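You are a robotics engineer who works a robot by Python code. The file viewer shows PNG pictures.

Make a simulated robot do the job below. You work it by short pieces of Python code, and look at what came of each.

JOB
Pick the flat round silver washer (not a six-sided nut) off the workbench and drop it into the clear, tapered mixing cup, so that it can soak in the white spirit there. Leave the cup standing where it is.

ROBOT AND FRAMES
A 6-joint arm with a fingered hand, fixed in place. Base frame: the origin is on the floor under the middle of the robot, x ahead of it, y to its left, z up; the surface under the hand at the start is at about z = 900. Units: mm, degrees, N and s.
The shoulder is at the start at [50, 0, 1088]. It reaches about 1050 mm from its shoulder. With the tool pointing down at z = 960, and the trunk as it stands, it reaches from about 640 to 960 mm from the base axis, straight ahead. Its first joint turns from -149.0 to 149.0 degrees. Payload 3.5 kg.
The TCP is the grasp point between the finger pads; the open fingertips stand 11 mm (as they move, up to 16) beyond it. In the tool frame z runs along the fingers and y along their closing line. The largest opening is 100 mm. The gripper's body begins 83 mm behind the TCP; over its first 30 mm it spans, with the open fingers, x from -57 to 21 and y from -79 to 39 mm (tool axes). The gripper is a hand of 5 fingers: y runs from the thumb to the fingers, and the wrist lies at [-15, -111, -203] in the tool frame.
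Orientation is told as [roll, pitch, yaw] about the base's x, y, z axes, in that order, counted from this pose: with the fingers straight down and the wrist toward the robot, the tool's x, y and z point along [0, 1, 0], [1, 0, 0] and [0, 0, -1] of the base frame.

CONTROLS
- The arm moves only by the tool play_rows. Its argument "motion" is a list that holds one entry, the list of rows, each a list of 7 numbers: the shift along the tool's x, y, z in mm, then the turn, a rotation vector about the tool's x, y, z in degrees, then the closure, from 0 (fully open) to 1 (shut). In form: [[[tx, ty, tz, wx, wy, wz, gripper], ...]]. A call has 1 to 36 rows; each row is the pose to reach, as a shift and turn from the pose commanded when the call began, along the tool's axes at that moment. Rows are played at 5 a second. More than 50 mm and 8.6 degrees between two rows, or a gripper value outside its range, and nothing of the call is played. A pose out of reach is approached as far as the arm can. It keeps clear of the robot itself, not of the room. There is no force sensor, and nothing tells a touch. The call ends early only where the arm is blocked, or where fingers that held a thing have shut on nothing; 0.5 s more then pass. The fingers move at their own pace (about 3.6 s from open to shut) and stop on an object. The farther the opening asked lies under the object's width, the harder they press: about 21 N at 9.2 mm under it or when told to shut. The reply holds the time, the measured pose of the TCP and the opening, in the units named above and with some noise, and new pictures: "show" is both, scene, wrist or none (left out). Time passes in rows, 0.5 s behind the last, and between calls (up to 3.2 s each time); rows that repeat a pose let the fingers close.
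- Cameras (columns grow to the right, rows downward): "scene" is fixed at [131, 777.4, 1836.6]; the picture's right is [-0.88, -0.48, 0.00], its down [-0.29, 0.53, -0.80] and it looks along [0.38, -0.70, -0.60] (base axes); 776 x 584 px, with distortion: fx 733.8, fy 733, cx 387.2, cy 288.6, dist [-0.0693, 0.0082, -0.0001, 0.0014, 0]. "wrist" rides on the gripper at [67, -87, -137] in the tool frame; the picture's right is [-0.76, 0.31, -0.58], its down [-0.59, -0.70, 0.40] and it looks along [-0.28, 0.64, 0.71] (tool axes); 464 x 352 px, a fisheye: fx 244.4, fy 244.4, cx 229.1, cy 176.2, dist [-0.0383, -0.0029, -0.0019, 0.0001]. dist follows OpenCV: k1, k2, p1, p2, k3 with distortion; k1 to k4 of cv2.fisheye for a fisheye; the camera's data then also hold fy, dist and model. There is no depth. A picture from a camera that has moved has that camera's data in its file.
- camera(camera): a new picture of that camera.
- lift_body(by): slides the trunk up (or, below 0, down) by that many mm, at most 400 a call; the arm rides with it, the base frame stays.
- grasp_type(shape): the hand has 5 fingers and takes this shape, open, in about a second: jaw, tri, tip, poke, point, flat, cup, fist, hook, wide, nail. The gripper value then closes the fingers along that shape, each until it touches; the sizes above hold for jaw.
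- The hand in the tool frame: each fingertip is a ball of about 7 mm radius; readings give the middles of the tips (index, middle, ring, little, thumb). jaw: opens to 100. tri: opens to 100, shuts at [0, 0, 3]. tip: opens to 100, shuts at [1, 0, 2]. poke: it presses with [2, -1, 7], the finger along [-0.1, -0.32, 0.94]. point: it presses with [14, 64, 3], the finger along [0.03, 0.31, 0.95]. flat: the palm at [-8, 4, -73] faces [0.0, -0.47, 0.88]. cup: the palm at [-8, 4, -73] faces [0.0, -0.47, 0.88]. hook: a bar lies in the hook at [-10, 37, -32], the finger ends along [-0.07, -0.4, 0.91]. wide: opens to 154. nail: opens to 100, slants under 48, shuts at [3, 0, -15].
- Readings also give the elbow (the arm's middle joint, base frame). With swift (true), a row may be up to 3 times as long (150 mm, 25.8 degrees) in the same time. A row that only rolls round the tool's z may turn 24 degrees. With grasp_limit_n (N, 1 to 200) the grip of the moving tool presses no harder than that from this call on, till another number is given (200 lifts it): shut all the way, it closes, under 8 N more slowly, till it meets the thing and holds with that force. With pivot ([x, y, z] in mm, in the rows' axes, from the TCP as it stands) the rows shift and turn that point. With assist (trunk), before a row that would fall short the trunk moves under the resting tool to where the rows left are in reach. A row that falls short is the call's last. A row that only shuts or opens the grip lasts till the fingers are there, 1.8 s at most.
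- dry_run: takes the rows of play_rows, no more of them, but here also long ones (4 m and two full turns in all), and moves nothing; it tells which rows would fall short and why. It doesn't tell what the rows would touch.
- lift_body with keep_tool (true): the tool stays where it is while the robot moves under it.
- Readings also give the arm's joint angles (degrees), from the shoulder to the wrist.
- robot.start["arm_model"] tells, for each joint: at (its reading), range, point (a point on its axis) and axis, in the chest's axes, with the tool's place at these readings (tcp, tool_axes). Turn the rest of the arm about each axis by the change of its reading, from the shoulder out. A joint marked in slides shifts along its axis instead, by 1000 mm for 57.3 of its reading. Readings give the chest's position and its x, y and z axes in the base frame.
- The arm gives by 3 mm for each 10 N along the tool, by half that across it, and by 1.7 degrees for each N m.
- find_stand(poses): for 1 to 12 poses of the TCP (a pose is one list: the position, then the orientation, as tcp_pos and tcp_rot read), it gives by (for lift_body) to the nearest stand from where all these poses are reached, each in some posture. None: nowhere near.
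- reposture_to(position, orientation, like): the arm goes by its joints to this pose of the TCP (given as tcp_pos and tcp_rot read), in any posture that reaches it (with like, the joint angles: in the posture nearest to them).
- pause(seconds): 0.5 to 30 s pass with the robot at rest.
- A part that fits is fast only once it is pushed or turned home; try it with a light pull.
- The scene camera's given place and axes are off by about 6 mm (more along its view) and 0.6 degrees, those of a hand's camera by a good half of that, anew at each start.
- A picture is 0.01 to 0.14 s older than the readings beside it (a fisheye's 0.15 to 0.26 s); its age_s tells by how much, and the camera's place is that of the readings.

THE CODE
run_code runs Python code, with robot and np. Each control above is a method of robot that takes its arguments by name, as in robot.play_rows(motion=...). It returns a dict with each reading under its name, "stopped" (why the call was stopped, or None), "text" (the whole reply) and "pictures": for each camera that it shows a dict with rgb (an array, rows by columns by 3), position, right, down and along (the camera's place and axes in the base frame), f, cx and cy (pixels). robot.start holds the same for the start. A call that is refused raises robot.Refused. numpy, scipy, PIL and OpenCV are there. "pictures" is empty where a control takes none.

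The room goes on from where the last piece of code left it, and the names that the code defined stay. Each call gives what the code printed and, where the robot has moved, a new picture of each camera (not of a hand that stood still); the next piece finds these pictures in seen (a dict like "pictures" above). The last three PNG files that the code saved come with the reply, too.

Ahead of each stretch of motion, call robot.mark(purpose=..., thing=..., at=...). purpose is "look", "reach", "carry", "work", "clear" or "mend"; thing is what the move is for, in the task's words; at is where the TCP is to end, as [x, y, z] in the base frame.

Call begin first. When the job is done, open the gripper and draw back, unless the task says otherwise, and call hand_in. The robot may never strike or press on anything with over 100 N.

Request:
begin()

```text
The code runs in /workdir/runs/start0.
time_s: 0.0
tcp_pos: [741.0, -53.9, 1252.1]
tcp_rot: [0.1, 0.0, 0.0]
finger_gap: 100.1
shape: jaw
fingertips: [[6.1, 55.6, 0.1], [-11.5, 57.4, 4.0], [-28.0, 56.7, 0.1], [-42.8, 52.7, -21.0], [-0.2, -58.1, 3.7]]
joint angles: [6.8, 122.2, 0.0, 12.0, 4.1, -85.4, -5.8]
elbow: [544.5, -58.3, 1402.6]
trunk travel left (down, up): [-583.0, 127.0]
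chest position: [-1.5, -0.3, 1087.0]
chest axes: [[1.0, 0.0, 0.0005], [0.0, 1.0, -0.0005], [-0.0005, 0.0005, 1.0]]
at 0 s; pictures: scene, wrist
```

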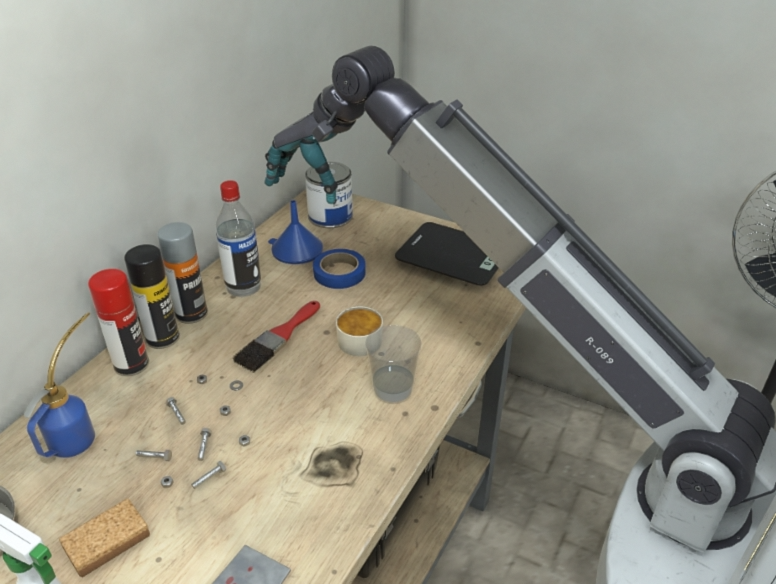

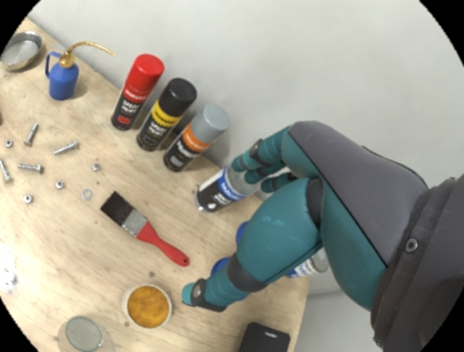

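```python
import cv2
from PIL import Image
st=robot.start
print(st.keys())
for k,p in st['pictures'].items():
    print(k,{a:b for a,b in p.items() if a!='rgb'})
print(st['arm_model'])
def crop(p,box,s,name):
    im=Image.fromarray(p['rgb'] if isinstance(p,dict) else p).crop(box)
    im=im.resize((im.width*s,im.height*s),Image.BICUBIC); im.save(name)
crop(st['pictures']['scene'],(130,330,290,500),6,'a.png')
crop(st['pictures']['scene'],(320,290,450,420),7,'b.png')
crop(st['pictures']['wrist'],(0,110,140,240),7,'c.png')
```

```text
dict_keys(['stopped', 'text', 'time_s', 'tcp_pos', 'tcp_rot', 'finger_gap', 'shape', 'fingertips', 'joint angles', 'elbow', 'trunk travel left (down, up)', 'chest position', 'chest axes', 'pictures', 'arm_model'])
scene {'position': array([ 131. ,  777.4, 1836.6]), 'right': array([-0.8788, -0.4772,  0.    ]), 'down': array([-0.2853,  0.5254, -0.8016]), 'along': array([ 0.3825, -0.7045, -0.5979]), 'f': 733.8, 'cx': 387.2, 'cy': 288.6, 'fy': 733.0, 'dist': array([-0.0693,  0.0082, -0.0001,  0.0014,  0.    ]), 'model': 'radial', 'age_s': 0.031}
wrist {'position': array([ 654. ,   13. , 1389.8]), 'right': array([ 0.3069, -0.7562,  0.5779]), 'down': array([-0.703 , -0.5894, -0.3979]), 'along': array([ 0.6415, -0.2842, -0.7125]), 'f': 244.4, 'cx': 229.1, 'cy': 176.2, 'fy': 244.4, 'dist': array([-0.0383, -0.0029, -0.0019,  0.0001]), 'model': 'fisheye', 'age_s': 0.188}
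{'at': [6.81, 122.21, 0.0, 12.02, 4.1, -85.41, -5.78], 'range': [[-147.0, 147.0], [38.0, 138.0], [0.0, 0.0], [0.0, 19.0], [-164.0, 164.0], [-115.0, 115.0], [-172.0, 172.0]], 'point': [[50.5, -0.5, -129.7], [50.6, -0.6, 0.3], [353.1, -36.7, 192.0], [546.2, -59.8, 314.4], [546.2, -59.8, 314.4], [630.3, -69.9, 367.6], [669.4, -69.9, 315.7]], 'axis': [[-0.0005, 0.0005, -1.0], [-0.1185, -0.993, -0.0004], [0.0, 0.0, 0.0], [0.8404, -0.1005, 0.5325], [0.8404, -0.1005, 0.5325], [-0.0804, -0.9949, -0.061], [0.6014, 0.0004, -0.7989]], 'slides': [False, False, False, True, False, False, False], 'tcp': [741.4, -54.8, 164.6], 'tool_axes': [[-0.0001, 1.0, 0.0004], [1.0, 0.0001, -0.0005], [-0.0005, 0.0004, -1.0]]}
at 0 s; pictures: a.png, b.png, c.png
```

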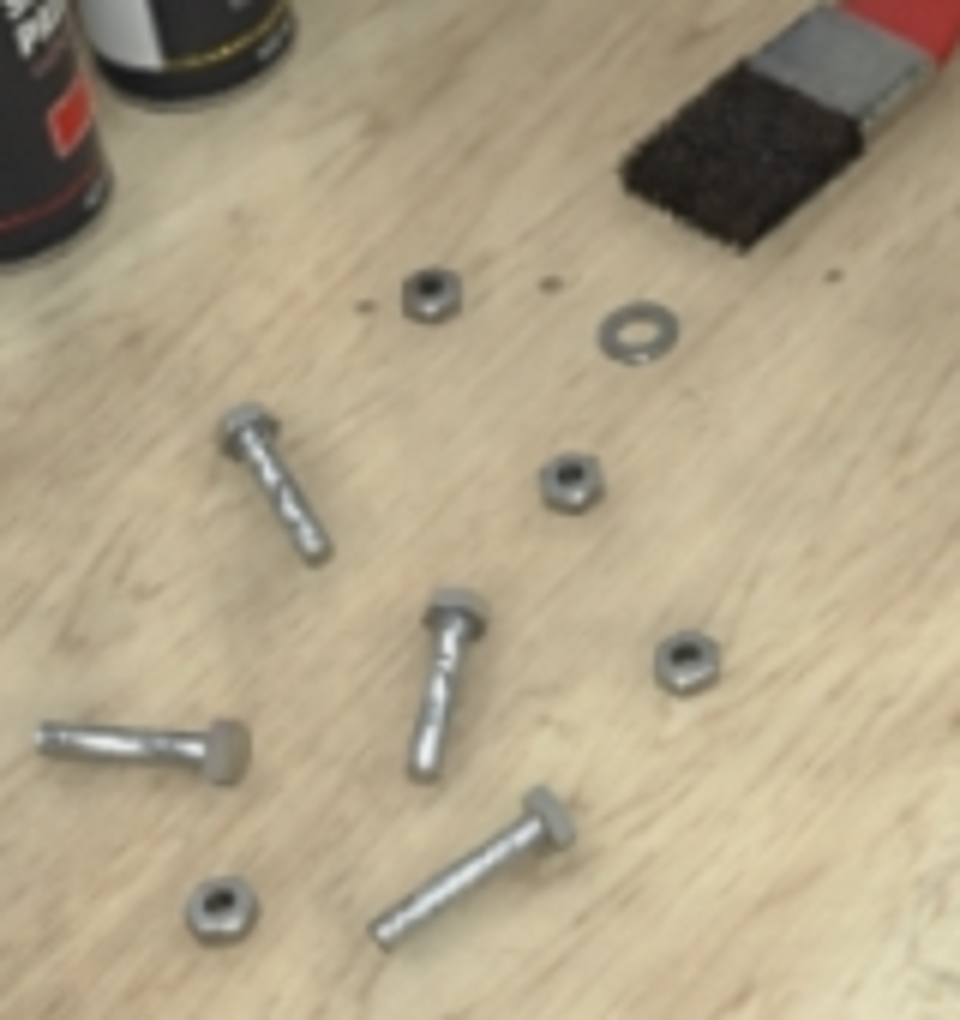

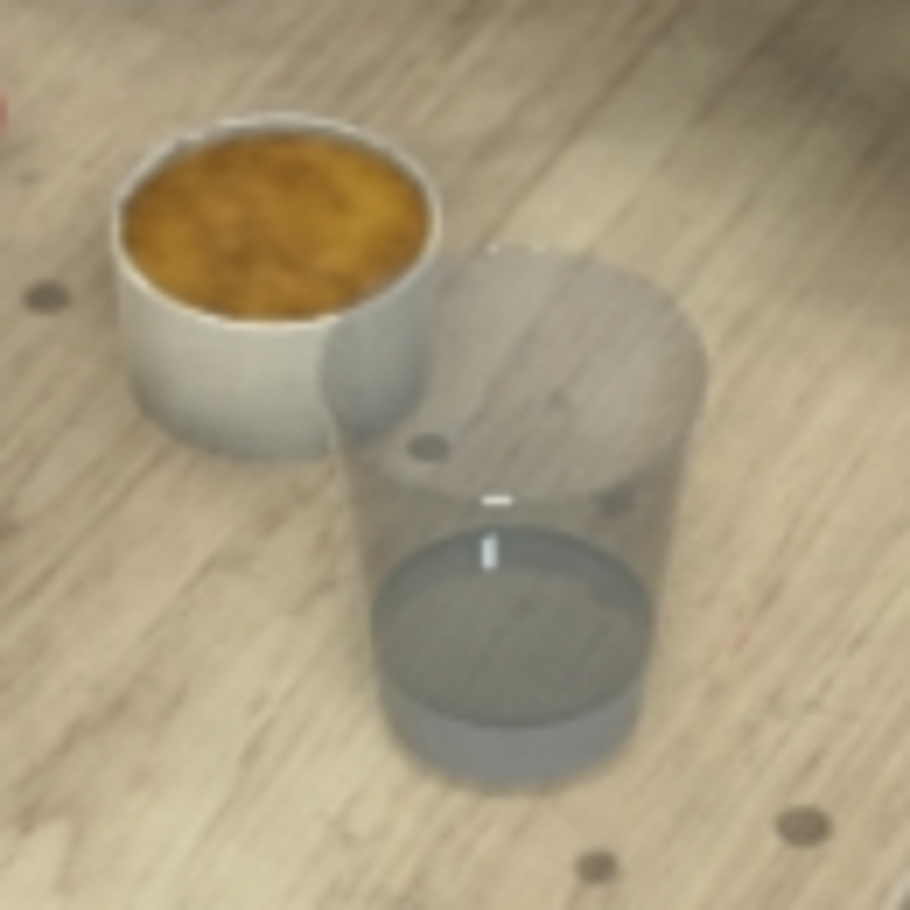

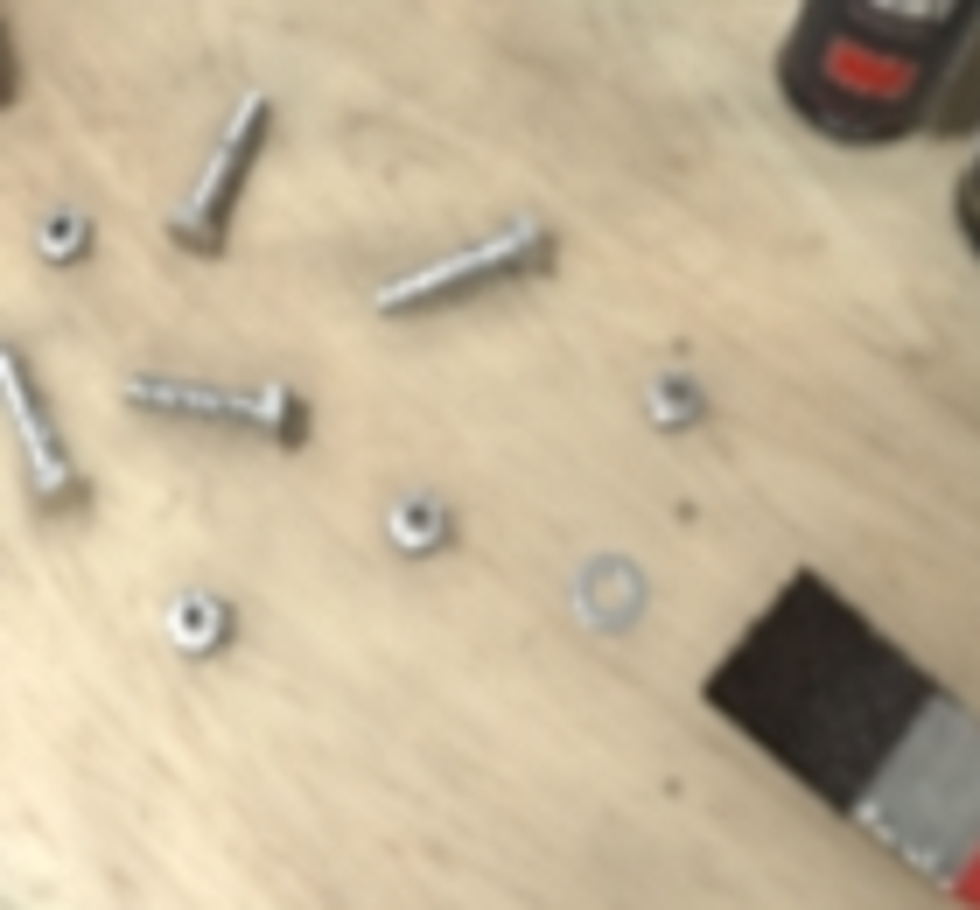

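```python
from scipy.spatial.transform import Rotation as Rot
def Kof(p): return np.array([[p['f'],0,p['cx']],[0,p['fy'],p['cy']],[0,0,1.]])
def Rof(p):
    R=np.array([p['right'],p['down'],p['along']]).T
    u,s,v=np.linalg.svd(R); return u@v
def ray(p,uv):
    pts=np.array(uv,float).reshape(-1,1,2)
    if p['model']=='fisheye': n=cv2.fisheye.undistortPoints(pts,Kof(p),np.array(p['dist'],float))
    else: n=cv2.undistortPoints(pts,Kof(p),np.array(p['dist'],float))
    d=Rof(p)@np.array([n[0,0,0],n[0,0,1],1]); return np.array(p['position'],float),d/np.linalg.norm(d)
def proj(p,X):
    X=np.atleast_2d(np.array(X,float)); c=((X-p['position'])@Rof(p)).reshape(-1,1,3)
    if p['model']=='fisheye': q,_=cv2.fisheye.projectPoints(c,np.zeros(3),np.zeros(3),Kof(p),np.array(p['dist'],float))
    else: q,_=cv2.projectPoints(c,np.zeros(3),np.zeros(3),Kof(p),np.array(p['dist'],float))
    return q.reshape(-1,2)
def onz(p,uv,z):
    o,d=ray(p,uv); return o+d*(z-o[2])/d[2]
def tri(rs):
    A=sum(np.eye(3)-np.outer(d,d) for o,d in rs); b=sum((np.eye(3)-np.outer(d,d))@o for o,d in rs)
    X=np.linalg.solve(A,b); return X,[np.linalg.norm(np.cross(X-o,d)) for o,d in rs]
def uc(box,s,X,Y): return (box[0]+(X+.5)/s-.5, box[1]+(Y+.5)/s-.5)
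S0=st['pictures']['scene'];W0=st['pictures']['wrist']
pairs={'washer':((638,332),(609,593)),'nutA':((431,295),(675,401)),'nutB':((571,483),(418,523)),'nutC':((687,662),(197,623)),'nutD':((221,909),(63,234)),'spot1':((550,284),(686,511)),'spot2':((833,274),(672,786)),'spot3':((365,305),(682,346))}
np.set_printoptions(precision=1,suppress=True)
P0={}
for k,(a,b) in pairs.items():
    a=uc((130,330),6,*a);b=uc((0,110),7,*b); P0[k]=(a,b)
    print(k,tri([ray(S0,a),ray(W0,b)]),onz(S0,a,900),onz(W0,b,900))
print('washer dia',np.linalg.norm(onz(S0,uc((130,330),6,598,334),900)-onz(S0,uc((130,330),6,679,330),900)))
for q in [(620,175),(742,252),(865,150)]: print('brush',onz(S0,uc((130,330),6,*q),902))
print('cup base',onz(S0,uc((320,290),7,512,695),900))
crop(W0,(30,262,190,352),6,'c.png')
```

```text
washer (array([808.6,  85. , 928.3]), [np.float64(2.3255768640826218), np.float64(2.3255768640827865)]) [832.3  63.8 900. ] [815.7  88.3 900. ]
nutA (array([868.8, 104.6, 930.8]), [np.float64(3.6450097513689204), np.float64(3.6450097513687707)]) [898.4  81.7 900. ] [879.2 109.2 900. ]
nutB (array([788. , 142.7, 927.6]), [np.float64(2.2767714054222), np.float64(2.276771405421984)]) [810.5 123.8 900. ] [793.7 149.3 900. ]
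nutC (array([721.1, 178.7, 924.8]), [np.float64(1.3281114465910675), np.float64(1.3281114465909418)]) [738.5 162.8 900. ] [723.4 186.8 900. ]
nutD (array([776.2, 303.8, 921.4]), [np.float64(2.7526531180831877), np.float64(2.7526531180834453)]) [794.5 293.1 900. ] [779.1 315.4 900. ]
spot1 (array([843.8,  81.5, 928.2]), [np.float64(2.8448518120830544), np.float64(2.8448518120829194)]) [869.3  60.  900. ] [852.3  84.4 900. ]
spot2 (array([773. ,  38.6, 930.2]), [np.float64(0.8590383829307242), np.float64(0.8590383829303923)]) [795.2  14.3 900. ] [779.9  39.9 900. ]
spot3 (array([886.3, 114.8, 927. ]), [np.float64(3.7057473807011805), np.float64(3.7057473807010672)]) [913.4  95.  900. ] [895.7 119.2 900. ]
washer dia 24.543489054614906
brush [879.8  11.4 902. ]
brush [824.4  21.4 902. ]
brush [818.5 -35.6 902. ]
cup base [576.8 -64.5 900. ]
at 0 s; pictures: c.png
```

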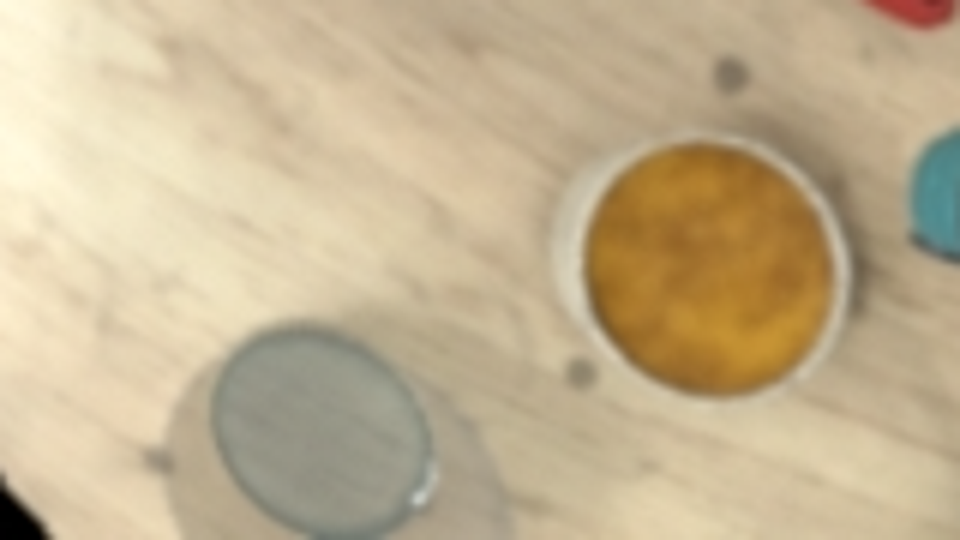

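```python
# average a few still pictures for less grain (no motion)
def avg(cam,n=6):
    ps=[robot.camera(camera=cam)['pictures'][cam] for _ in range(n)]
    p=dict(ps[-1]); p['rgb']=np.mean([q['rgb'].astype(float) for q in ps],0).round().astype(np.uint8)
    for k in ['position','right','down','along']: p[k]=np.mean([q[k] for q in ps],0)
    return p
S0a=avg('scene');W0a=avg('wrist')
robot.mark(purpose='reach',thing='flat round silver washer',at=[810,85,925])
r=robot.grasp_type(shape='nail'); print(r['text'])
for yaw in [0,30,45]:
    print(yaw,robot.find_stand(poses=[[810,85,915,0,0,yaw],[810,85,1020,0,0,yaw],[560,-45,1050,0,0,yaw]])['text'])
```

```text
time_s: 0.9
tcp_pos: [740.8, -54.2, 1252.3]
tcp_rot: [0.0, -0.1, 0.0]
finger_gap: 99.7
shape: nail
fingertips: [[1.4, 54.7, 0.4], [-8.4, -11.1, -29.5], [-23.9, -14.3, -35.3], [-35.4, -13.9, -40.3], [-0.2, -58.1, 3.7]]
joint angles: [6.8, 122.2, 0.0, 12.0, 4.1, -85.4, -5.8]
elbow: [544.5, -58.3, 1402.6]
trunk travel left (down, up): [-583.0, 127.0]
chest position: [-1.5, -0.3, 1087.0]
chest axes: [[1.0, 0.0, 0.0006], [0.0, 1.0, -0.0005], [-0.0006, 0.0005, 1.0]]
0 by: -100.0
30 by: -100.0
45 by: 0.0
at 1 s; pictures: scene, wrist
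```

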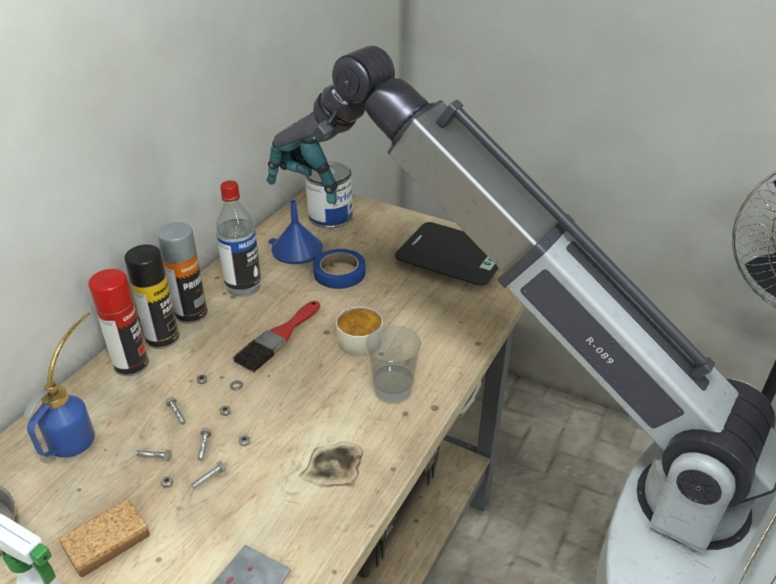

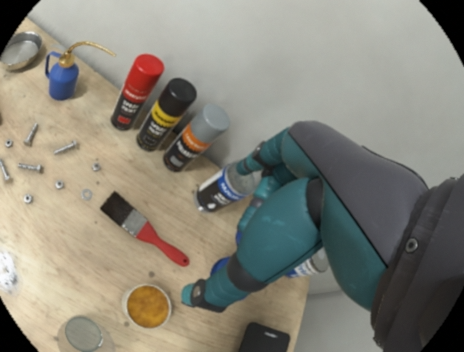

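```python
R0=np.array([[0,1,0],[1,0,0],[0,0,-1.]]).T
def Rt(rpy): return Rot.from_euler('xyz',rpy,degrees=True).as_matrix()@R0
cmd={'p':np.array([741.,-54,1252.2]),'R':Rt([0,0,0]),'g':0.}
def torows(poses):
    rows=[]
    for p,R,g in poses:
        rows.append([*map(float,cmd['R'].T@(np.array(p)-cmd['p'])),*map(float,Rot.from_matrix(cmd['R'].T@R).as_rotvec(degrees=True)),float(g)])
    return rows
def line(p,rpy,g,n,ease=True):
    R=Rt(rpy); rv=Rot.from_matrix(cmd['R'].T@R).as_rotvec(); out=[]
    for i in range(1,n+1):
        t=i/n; s=(1-np.cos(np.pi*t))/2 if ease else t
        out.append((cmd['p']+s*(np.array(p)-cmd['p']),cmd['R']@Rot.from_rotvec(rv*s).as_matrix(),cmd['g']+t*(g-cmd['g'])))
    return out
def play(poses,**k):
    r=robot.play_rows(motion=[torows(poses)],**k)
    cmd['p'],cmd['R'],cmd['g']=np.array(poses[-1][0],float),poses[-1][1],poses[-1][2]
    print(r['text']); print('stopped',r['stopped'],'cmd',cmd['p']); return r
for yaw in [45,55]:
    R=Rt([0,0,yaw])
    print(robot.dry_run(motion=[torows([([810,85,1010],R,.66),([810,85,905],R,.66),([800,80,1060],R,.66),([555,-35,1080],R,.66),([555,-35,1020],R,.66)])])['text'])
for n,q in dict(red=(130,360),black=(162,333),grey=(191,309),bottle=(243,284),tub=(360,340),cup=(393,389)).items(): print(n,onz(S0,q,925))
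```

```text
would fall short: row 5 (row 5: joint 3 at its end (1 is at the shoulder); short by 20.0 mm and 0.0 degrees; the last pose is in reach with the trunk moved by -50.0 mm; with assist the robot looks for a place from which the rows are in reach)
fingertips at the last pose, as now bent (base frame): [[593.0, 4.0, 1020.0], [553.0, -49.0, 1050.0], [561.0, -63.0, 1055.0], [570.0, -70.0, 1062.0], [514.0, -76.0, 1017.0]]
would fall short: row 4, 5 (row 4: the arm would meet the robot's body; short by 57.0 mm and 0.0 degrees; no clear posture reaches the last pose from here; with assist the robot looks for a place from which the rows are in reach)
fingertips at the last pose, as now bent (base frame): [[585.0, 10.0, 1020.0], [556.0, -49.0, 1050.0], [566.0, -61.0, 1055.0], [575.0, -67.0, 1062.0], [521.0, -83.0, 1017.0]]
red [1027.8  125.9  925. ]
black [1028.8   37.9  925. ]
grey [1028.8  -47.6  925. ]
bottle [ 988.4 -166.2  925. ]
tub [ 681.6 -128.3  925. ]
cup [564.3 -41.9 925. ]
at 1 s; pictures: scene, wrist
```

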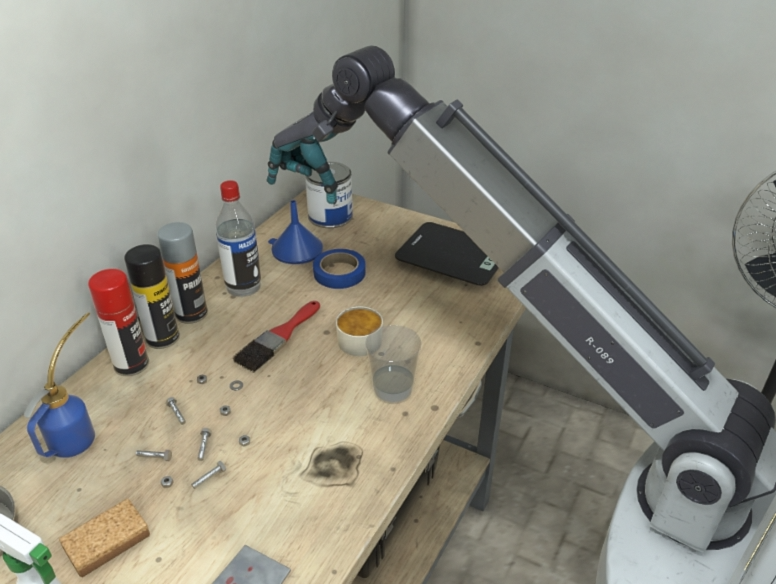

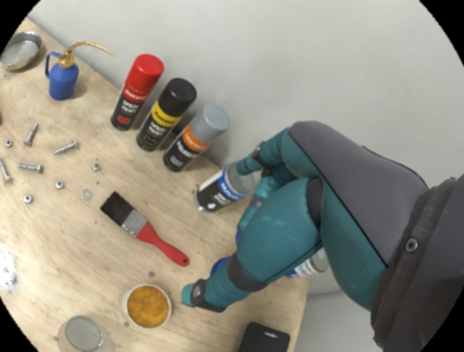

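```python
robot.mark(purpose='reach',thing='flat round silver washer',at=[810,85,995])
r=play(line([810,85,995],[0,0,40],0.65,14))
W1=avg('wrist');S1=avg('scene')
r1=robot.camera(camera='wrist');print(r1['text'])
crop(W1,(0,0,464,352),3,'a.png')
crop(S1,(170,270,330,430),6,'b.png')
```

```text
time_s: 4.8
tcp_pos: [808.6, 85.3, 993.0]
tcp_rot: [-0.2, 0.1, 40.0]
finger_gap: 34.8
shape: nail
fingertips: [[1.9, 24.3, -14.1], [-7.6, -12.7, -31.4], [-22.4, -17.3, -40.6], [-33.0, -15.7, -48.7], [2.2, -25.0, -15.8]]
joint angles: [-0.1, 99.1, 0.0, 12.1, 23.9, -70.7, -42.1]
elbow: [631.3, 0.9, 1182.5]
joints allow a turn about the tool's z of: [140.0, -30.0]
trunk travel left (down, up): [-583.0, 127.0]
chest position: [-1.3, -0.0, 1087.0]
chest axes: [[1.0, 0.0, 0.0003], [0.0, 1.0, -0.0007], [-0.0003, 0.0007, 1.0]]
stopped None cmd [810.  85. 995.]
taken
at 5 s; pictures: scene, wrist, a.png, b.png
```

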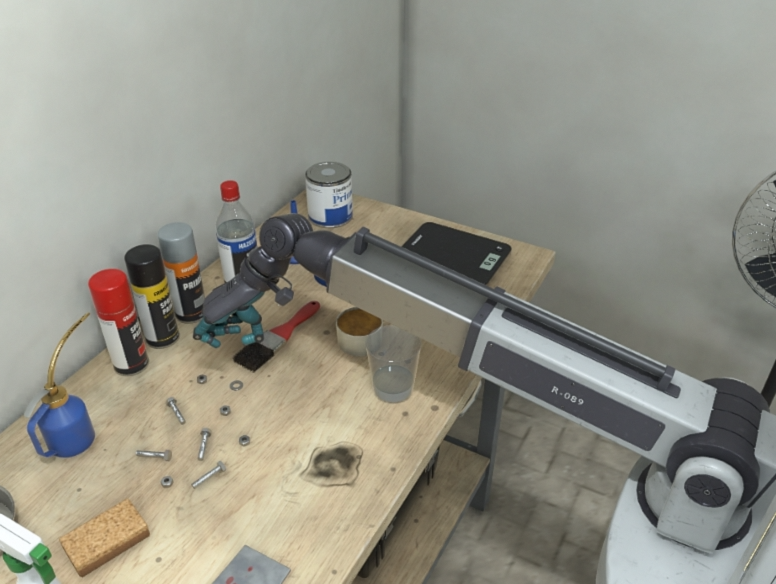

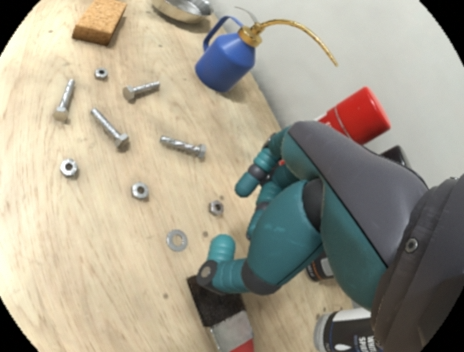

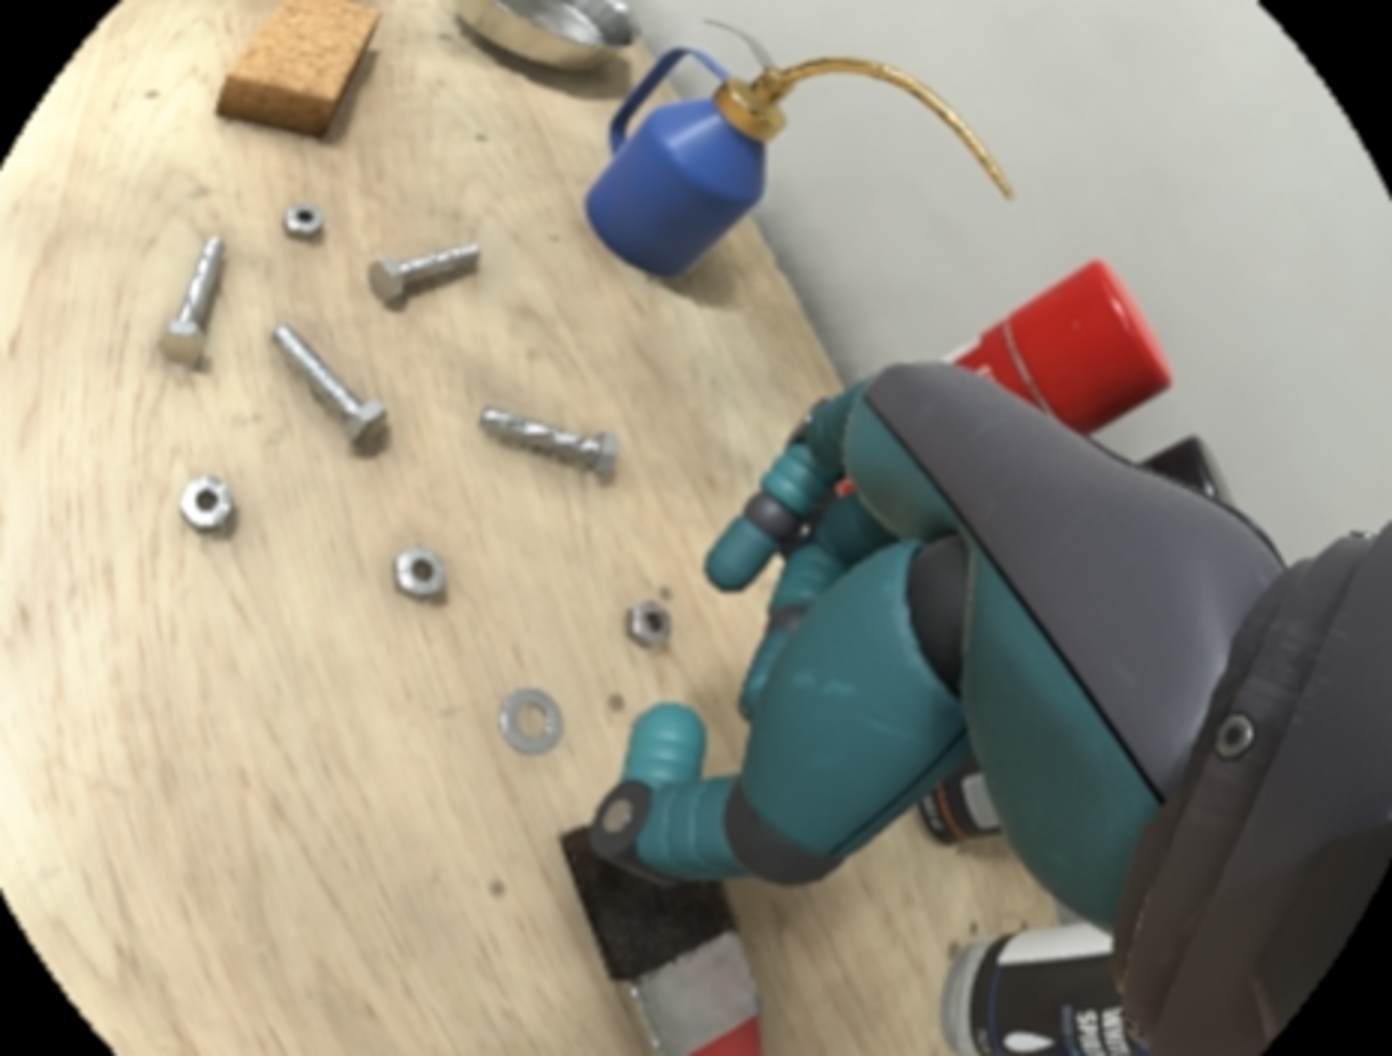

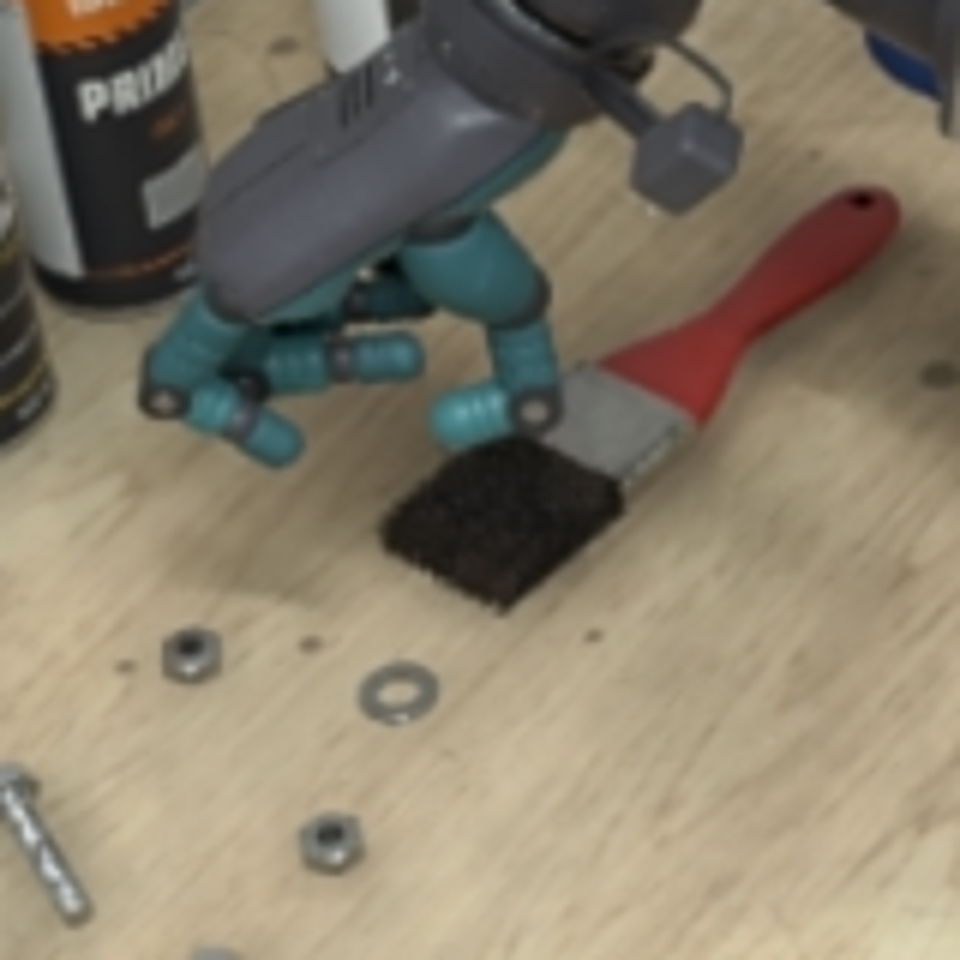

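```python
pairs1={'washer':(531,721),'nutA':(648,624),'nutB':(420,573),'nutC':(206,503),'nutD':(303,221),'spot1':(616,702),'spot2':(497,888),'spot3':(665,593)}
for k,q in pairs1.items():
    u=uc((0,0),3,*q)
    print(k,'W0W1',tri([ray(W0,P0[k][1]),ray(W1,u)])[0],'S W1',tri([ray(S0,P0[k][0]),ray(W1,u)])[0])
def ortho(p,z,x0=560,x1=1000,y0=-120,y1=420,res=0.5):
    xs=np.arange(x0,x1,res);ys=np.arange(y0,y1,res)
    X,Y=np.meshgrid(xs,ys); q=proj(p,np.c_[X.ravel(),Y.ravel(),np.full(X.size,z)]).astype(np.float32)
    return cv2.remap(p['rgb'],q[:,0].reshape(X.shape),q[:,1].reshape(X.shape),cv2.INTER_CUBIC)
o=[ortho(p,920,res=1)[::-1] for p in (S0a,W0a,W1)]
Image.fromarray(np.hstack(o)).save('a.png')
def tipsw(r): return np.array(r['tcp_pos'])+np.array(r['fingertips'])@Rt(r['tcp_rot']).T
T=tipsw(r)
print(T,'\nS',(proj(S1,T)-[170,270]+.5)*6,'\nW',(proj(W1,T)+.5)*3)
print(W1['position'],W0a['position'], np.array(r['tcp_pos'])+Rt(r['tcp_rot'])@[67,-87,-137])
print((proj(S0,tipsw(st))-[250,120]+.5)*9)
crop(S0a,(250,120,350,220),9,'b.png')
rh=r
```

```text
washer W0W1 [818.9  89.6 889.5] S W1 [802.1  89.2 933.1]
nutA W0W1 [881.5 110.2 894.8] S W1 [864.4 106.8 929.5]
nutB W0W1 [797.1 152.8 888. ] S W1 [785.6 143.  927.4]
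nutC W0W1 [720.5 180.8 916.1] S W1 [720.9 178.  923.9]
nutD W0W1 [776.8 313.4 903.5] S W1 [775.9 302.5 917.8]
spot1 W0W1 [856.   85.5 890.5] S W1 [836.9  85.4 930.9]
spot2 W0W1 [780.2  39.8 895.2] S W1 [764.2  48.3 942.2]
spot3 W0W1 [901.4 121.6 888.6] S W1 [882.4 116.5 924.2]
[[ 826.   102.4 1007.1]
 [ 803.7   71.4 1024.4]
 [ 809.7   57.2 1033.7]
 [ 817.7   50.1 1041.8]
 [ 788.    71.  1008.8]] 
S [[284.4 510.9]
 [407.  426.1]
 [417.2 366. ]
 [406.5 321.5]
 [458.9 484.2]] 
W [[736.3 570. ]
 [774.9 700.4]
 [851.5 743.8]
 [915.7 751.4]
 [674.8 743.3]]
[ 699.4   81.1 1130.6] [ 654.    13.  1389.8] [ 698.8   81.2 1129.9]
[[178.3 663. ]
 [229.1 637.8]
 [282.8 581.5]
 [338.  450.5]
 [732.7 817.4]]
at 5 s; pictures: a.png, b.png
```

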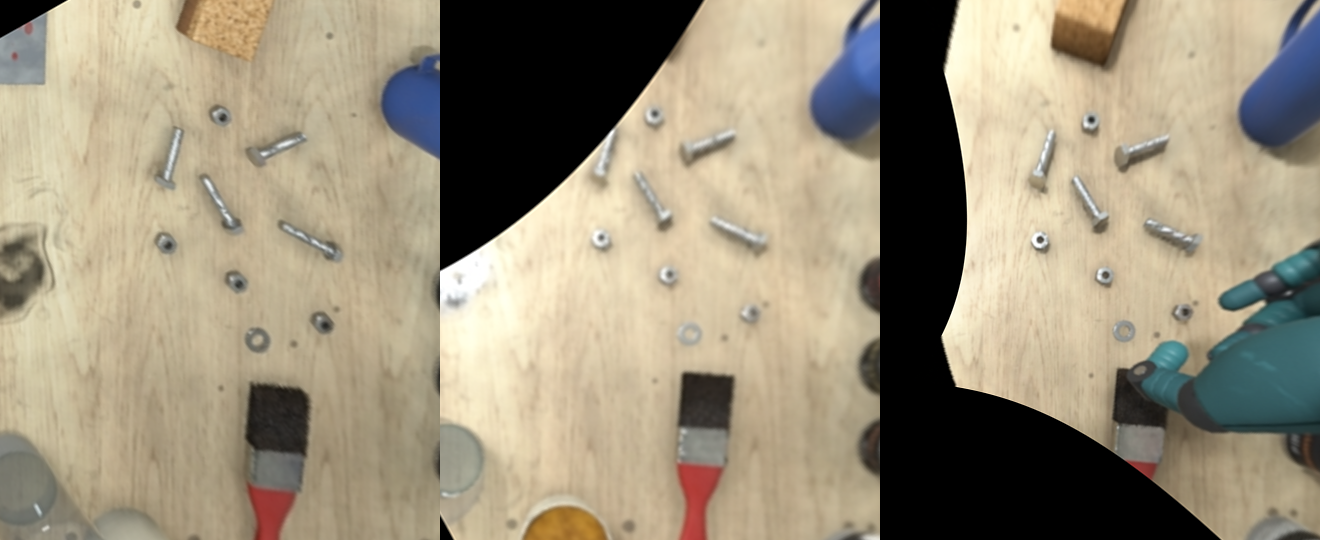

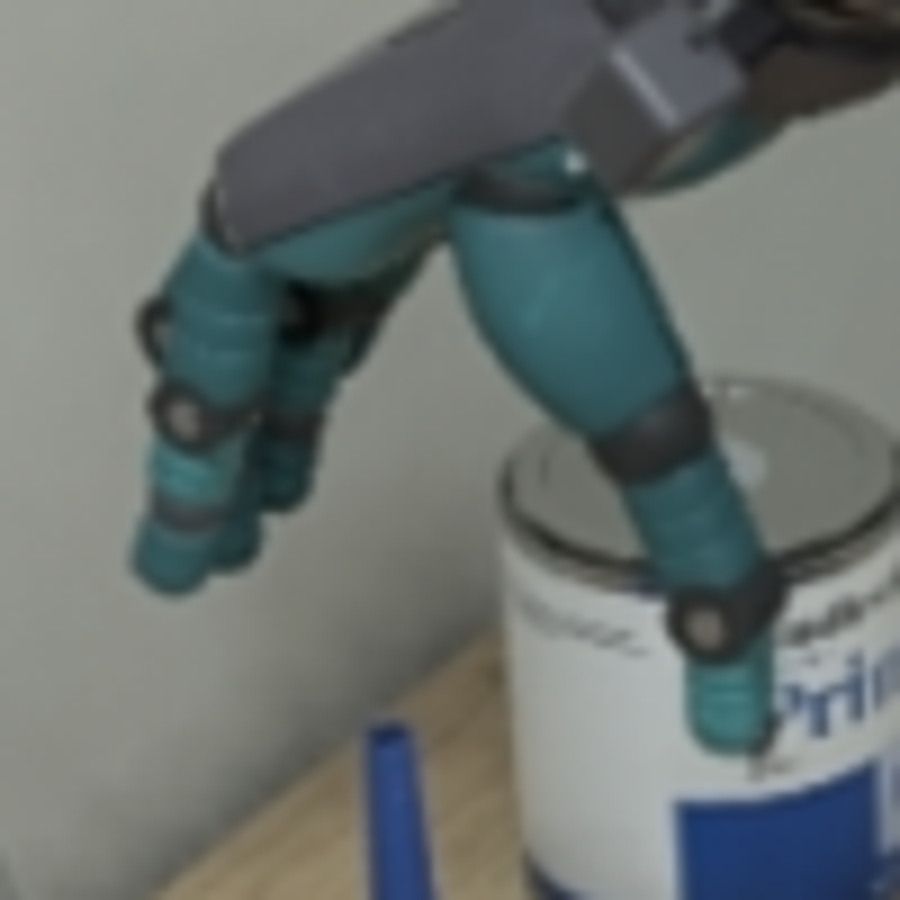

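```python
from scipy.optimize import least_squares
def adj(p,d):
    q=dict(p); R=Rof(p); R2=R@Rot.from_rotvec(np.radians(d[3:6])).as_matrix()
    q['position']=np.array(p['position'])+R@d[:3]; q['right'],q['down'],q['along']=R2.T; return q
views={'S':S0a,'W0':W0a,'W1':W1}
known=[]  # view, X, uv
T0=tipsw(st);T1=tipsw(rh)
for i,q in {0:(172,560),1:(224,535),2:(277,480),4:(728,716)}.items(): known.append(('S',T0[i],uc((250,120),9,*q),0.7))
dp=W1['position']-(np.array(rh['tcp_pos'])+Rt(rh['tcp_rot'])@[67,-87,-137.5])
for i,q in {0:(279,443),1:(401,357),4:(454,419)}.items(): known.append(('S',T1[i],uc((170,270),6,*q),0.7))
for i,q in {0:(732,566),4:(668,740)}.items(): known.append(('W1',T1[i]+dp,uc((0,0),3,*q),1.2))
feats=[];names=[]
for k in ['washer','spot1','spot2','spot3','nutA','nutB','nutC','nutD']:
    feats.append(({'S':P0[k][0],'W0':P0[k][1],'W1':uc((0,0),3,*pairs1[k])},1.3 if k=='washer' else 4 if 'nut' in k else 0)); names.append(k)
def cams(x):
    C={'S':adj(views['S'],x[0:6])}
    for j,k in enumerate([k for k in views if k!='S']): C[k]=adj(adj(views[k],x[6:12]),x[13+6*j:19+6*j])
    return C
def solve(feats):
    nv=len(views)-1; n0=13+6*nv
    def res(x):
        C=cams(x); out=[x[0:3]/[4,4,7],x[3:6]/.5,x[6:9]/2.5,x[9:12]/.3]
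        for j in range(nv): out+= [x[13+6*j:16+6*j]/.4,x[16+6*j:19+6*j]/.08]
        for v,X,uv,s in known: out.append((proj(C[v],X)[0]-uv)/s)
        XY=x[n0:].reshape(-1,2); Z=x[12]+np.array([f[1] for f in feats]); X=np.c_[XY,Z]
        for v in C:
            idx=[i for i,f in enumerate(feats) if v in f[0]]
            if idx: out.append(((proj(C[v],X[idx])-np.array([feats[i][0][v] for i in idx]))/.35).ravel())
        return np.concatenate(out)
    x0=np.zeros(n0);x0[12]=900
    x0=np.r_[x0,np.concatenate([onz(views[list(f[0])[-1]],f[0][list(f[0])[-1]],900)[:2] for f in feats])]
    s=least_squares(res,x0,loss='soft_l1',x_scale='jac')
    sd=np.sqrt(np.diag(np.linalg.inv(s.jac.T@s.jac)))
    print('S',s.x[:6].round(2).tolist(),'W',s.x[6:12].round(2).tolist(),'z',s.x[12],sd[12],'rms',np.sqrt(np.mean(s.fun**2)))
    return s.x,s.x[n0:].reshape(-1,2),sd[n0:].reshape(-1,2)
x,XY,sd=solve(feats)
for n,a,b in zip(names,XY,sd): print(n,a,b)
C=cams(x);zt=x[12]
def hp(im):
    g=cv2.cvtColor(im,cv2.COLOR_RGB2GRAY).astype(np.float32)
    return cv2.GaussianBlur(g,(0,0),1.3)-cv2.GaussianBlur(g,(0,0),6)
o=[ortho(C[k],zt,res=1,x0=480,x1=1020,y0=-200,y1=450) for k in C]
Image.fromarray(np.hstack([a[::-1] for a in o])).save('a.png')
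```

```text
S [0.69, 1.07, 1.73, -0.8, -0.0, -0.1] W [1.36, -0.24, -2.61, -0.26, 0.01, -0.09] z 900.3899489154687 1.4331619016621493 rms 0.36420206599549204
washer [812.9  87. ] [1.1 0.7]
spot1 [849.9  82.9] [1.2 0.8]
spot2 [777.3  38. ] [1.  0.8]
spot3 [892.8 117.7] [1.3 0.8]
nutA [875.1 107.1] [1.2 0.8]
nutB [790.4 146.9] [1.1 0.7]
nutC [720.3 185. ] [1.1 0.8]
nutD [775.4 312.3] [1.4 1. ]
at 5 s; pictures: a.png
```

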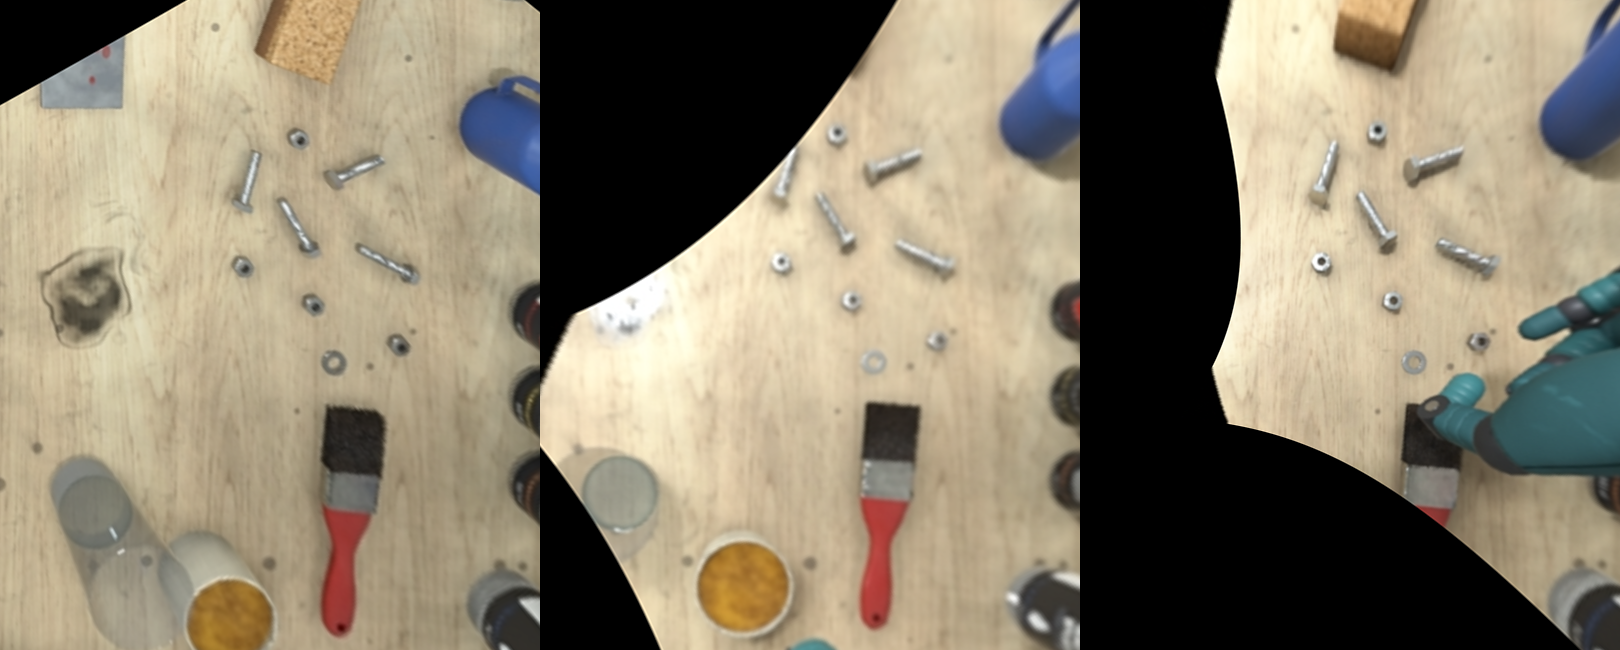

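```python
Sc=C['S']
def circ(c,r,n=200):
    t=np.linspace(0,2*np.pi,n); return np.c_[c[0]+r*np.cos(t),c[1]+r*np.sin(t),np.full(n,c[2])]
rim=[uc((320,290),7,*q) for q in [(321,372),(708,372),(497,500),(500,247),(620,268),(400,272),(680,315)]]
base=[uc((320,290),7,*q) for q in [(512,789),(420,760),(605,760),(385,715),(640,715)]]
def rs(v):
    a=proj(Sc,circ([v[0],v[1],v[2]],v[3],2000));b=proj(Sc,circ([v[0],v[1],zt],v[4],2000))
    return [np.min(np.linalg.norm(a-q,axis=1)) for q in rim]+[np.min(np.linalg.norm(b-q,axis=1)) for q in base]
s=least_squares(rs,[564,-40,1010,46,33],diff_step=1e-3);cup=s.x;print(cup,s.fun)
from PIL import ImageDraw
def over(p,box,sc,curves,name,rgb=None):
    im=Image.fromarray(p['rgb'] if rgb is None else rgb).crop(box); im=im.resize((im.width*sc,im.height*sc),Image.BICUBIC); d=ImageDraw.Draw(im)
    for c in curves:
        q=(proj(p,c)-box[:2]+.5)*sc-.5
        if len(q)>1: d.line([tuple(a) for a in q],fill=(255,0,0))
        else: d.ellipse([*(q[0]-3),*(q[0]+3)],outline=(255,255,0))
    im.save(name)
cc=[circ(cup[:3],cup[3]),circ([*cup[:2],zt],cup[4])]
over(C['W0'],(30,262,190,352),6,cc,'a.png')
sh=np.array([50,0,1087.]);el=np.array(rh['elbow']);ax=(el-sh)/np.linalg.norm(el-sh);sy=np.array([0,1,0.]);up=np.cross(ax,sy)
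lines=[np.array([sh+ax*t+sy*a+up*b for t in np.linspace(350,600,10)]) for a,b in [(0,0),(35,45),(35,-45),(-35,45)]]
over(Sc,(290,200,530,420),5,cc+lines,'b.png',rgb=S1['rgb'])
over(C['W1'],(150,210,210,270),12,[circ([*XY[0],zt+2.5],12),circ([*XY[0],zt+2.5],6.5),circ([*XY[0],zt],12)],'c.png')
```

```text
[ 563.3  -41.  1010.    46.1   33.2] [0.2 0.3 0.2 0.  0.1 0.1 0.4 0.1 0.1 0.1 0.1 0.1]
at 5 s; pictures: a.png, b.png, c.png
```

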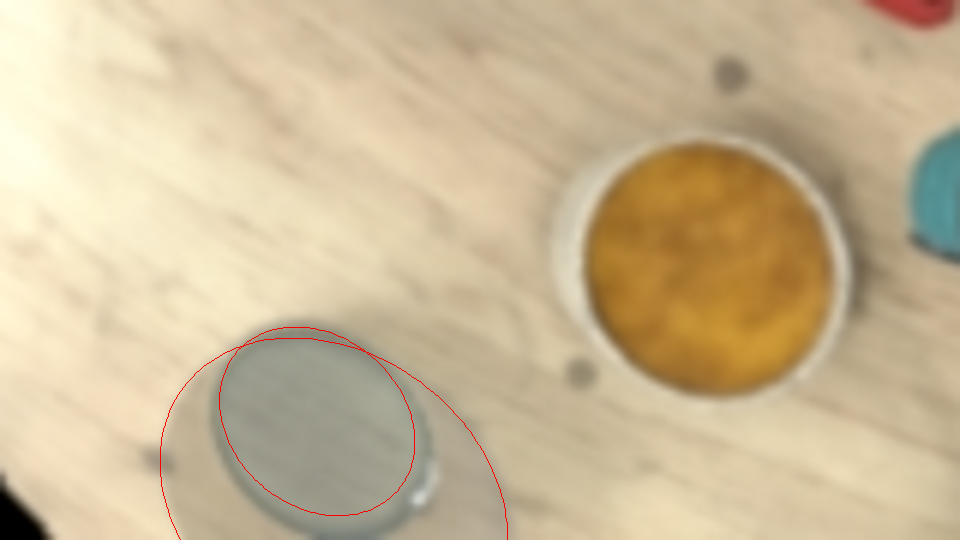

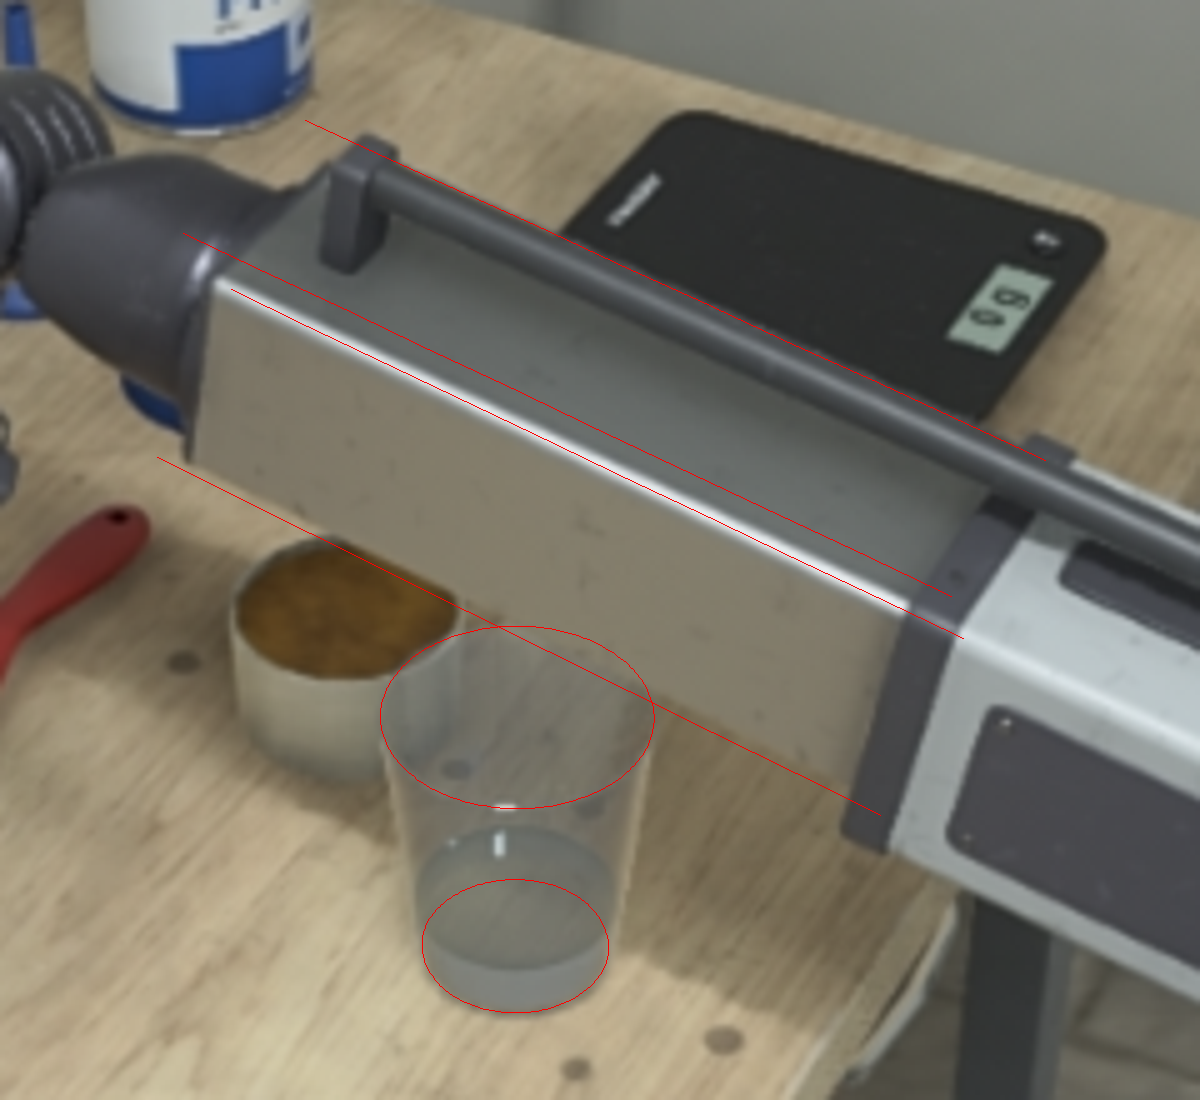

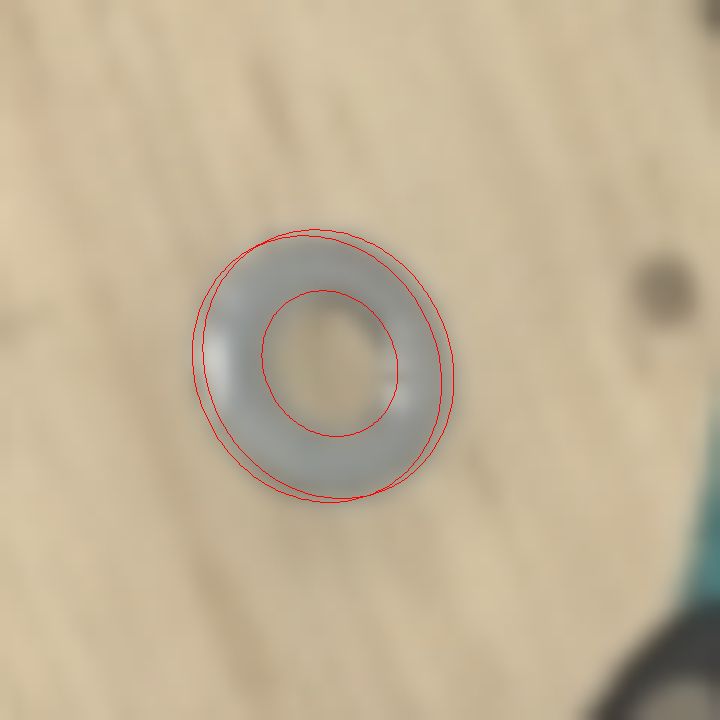

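```python
wash=np.array([*XY[0],zt])
Rg=Rt([0,0,40]); off=np.array([-1.1,0.2,-2.0])
tgt=wash-Rg@[2.4,-0.25,0]; tgt[2]=899.0
robot.mark(purpose='reach',thing='flat round silver washer',at=[float(tgt[0]),float(tgt[1]),893.])
r2=play(line(tgt-off,[0,0,40],0.65,7))
W2=avg('wrist');S2=avg('scene')
T2=tipsw(r2);print(T2,(T2[0]+T2[4])/2, W2['position'])
W2c=adj(W2,x[6:12])
over(W2c,(170,160,290,310),7,[circ([*XY[0],zt+2.5],12),circ([*XY[0],zt+2.5],6.5),T2[[0]],T2[[4]],np.array([[*T2[0,:2],zt],[*T2[4,:2],zt]])],'a.png')
crop(S2,(185,335,285,425),9,'b.png')
```

```text
time_s: 6.5
tcp_pos: [812.6, 84.1, 901.8]
tcp_rot: [-0.2, 0.1, 40.0]
finger_gap: 35.1
shape: nail
fingertips: [[1.9, 24.3, -14.1], [-7.6, -12.7, -31.4], [-22.4, -17.3, -40.6], [-33.0, -15.7, -48.7], [2.2, -25.0, -15.8]]
joint angles: [-0.1, 91.5, 0.0, 12.0, 25.3, -63.8, -45.6]
elbow: [636.3, 4.0, 1102.4]
joints allow a turn about the tool's z of: [150.0, -70.0]
trunk travel left (down, up): [-583.0, 127.0]
chest position: [-1.3, -0.0, 1087.0]
chest axes: [[1.0, 0.0, 0.0003], [0.0, 1.0, -0.0007], [-0.0003, 0.0007, 1.0]]
stopped None cmd [815.8  85.1 901. ]
[[830.  101.2 915.9]
 [807.7  70.2 933.2]
 [813.7  56.  942.5]
 [821.7  48.9 950.6]
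 [792.   69.8 917.6]] [811.   85.5 916.7] [ 704.7   80.3 1038.3]
at 7 s; pictures: scene, wrist, a.png, b.png
```

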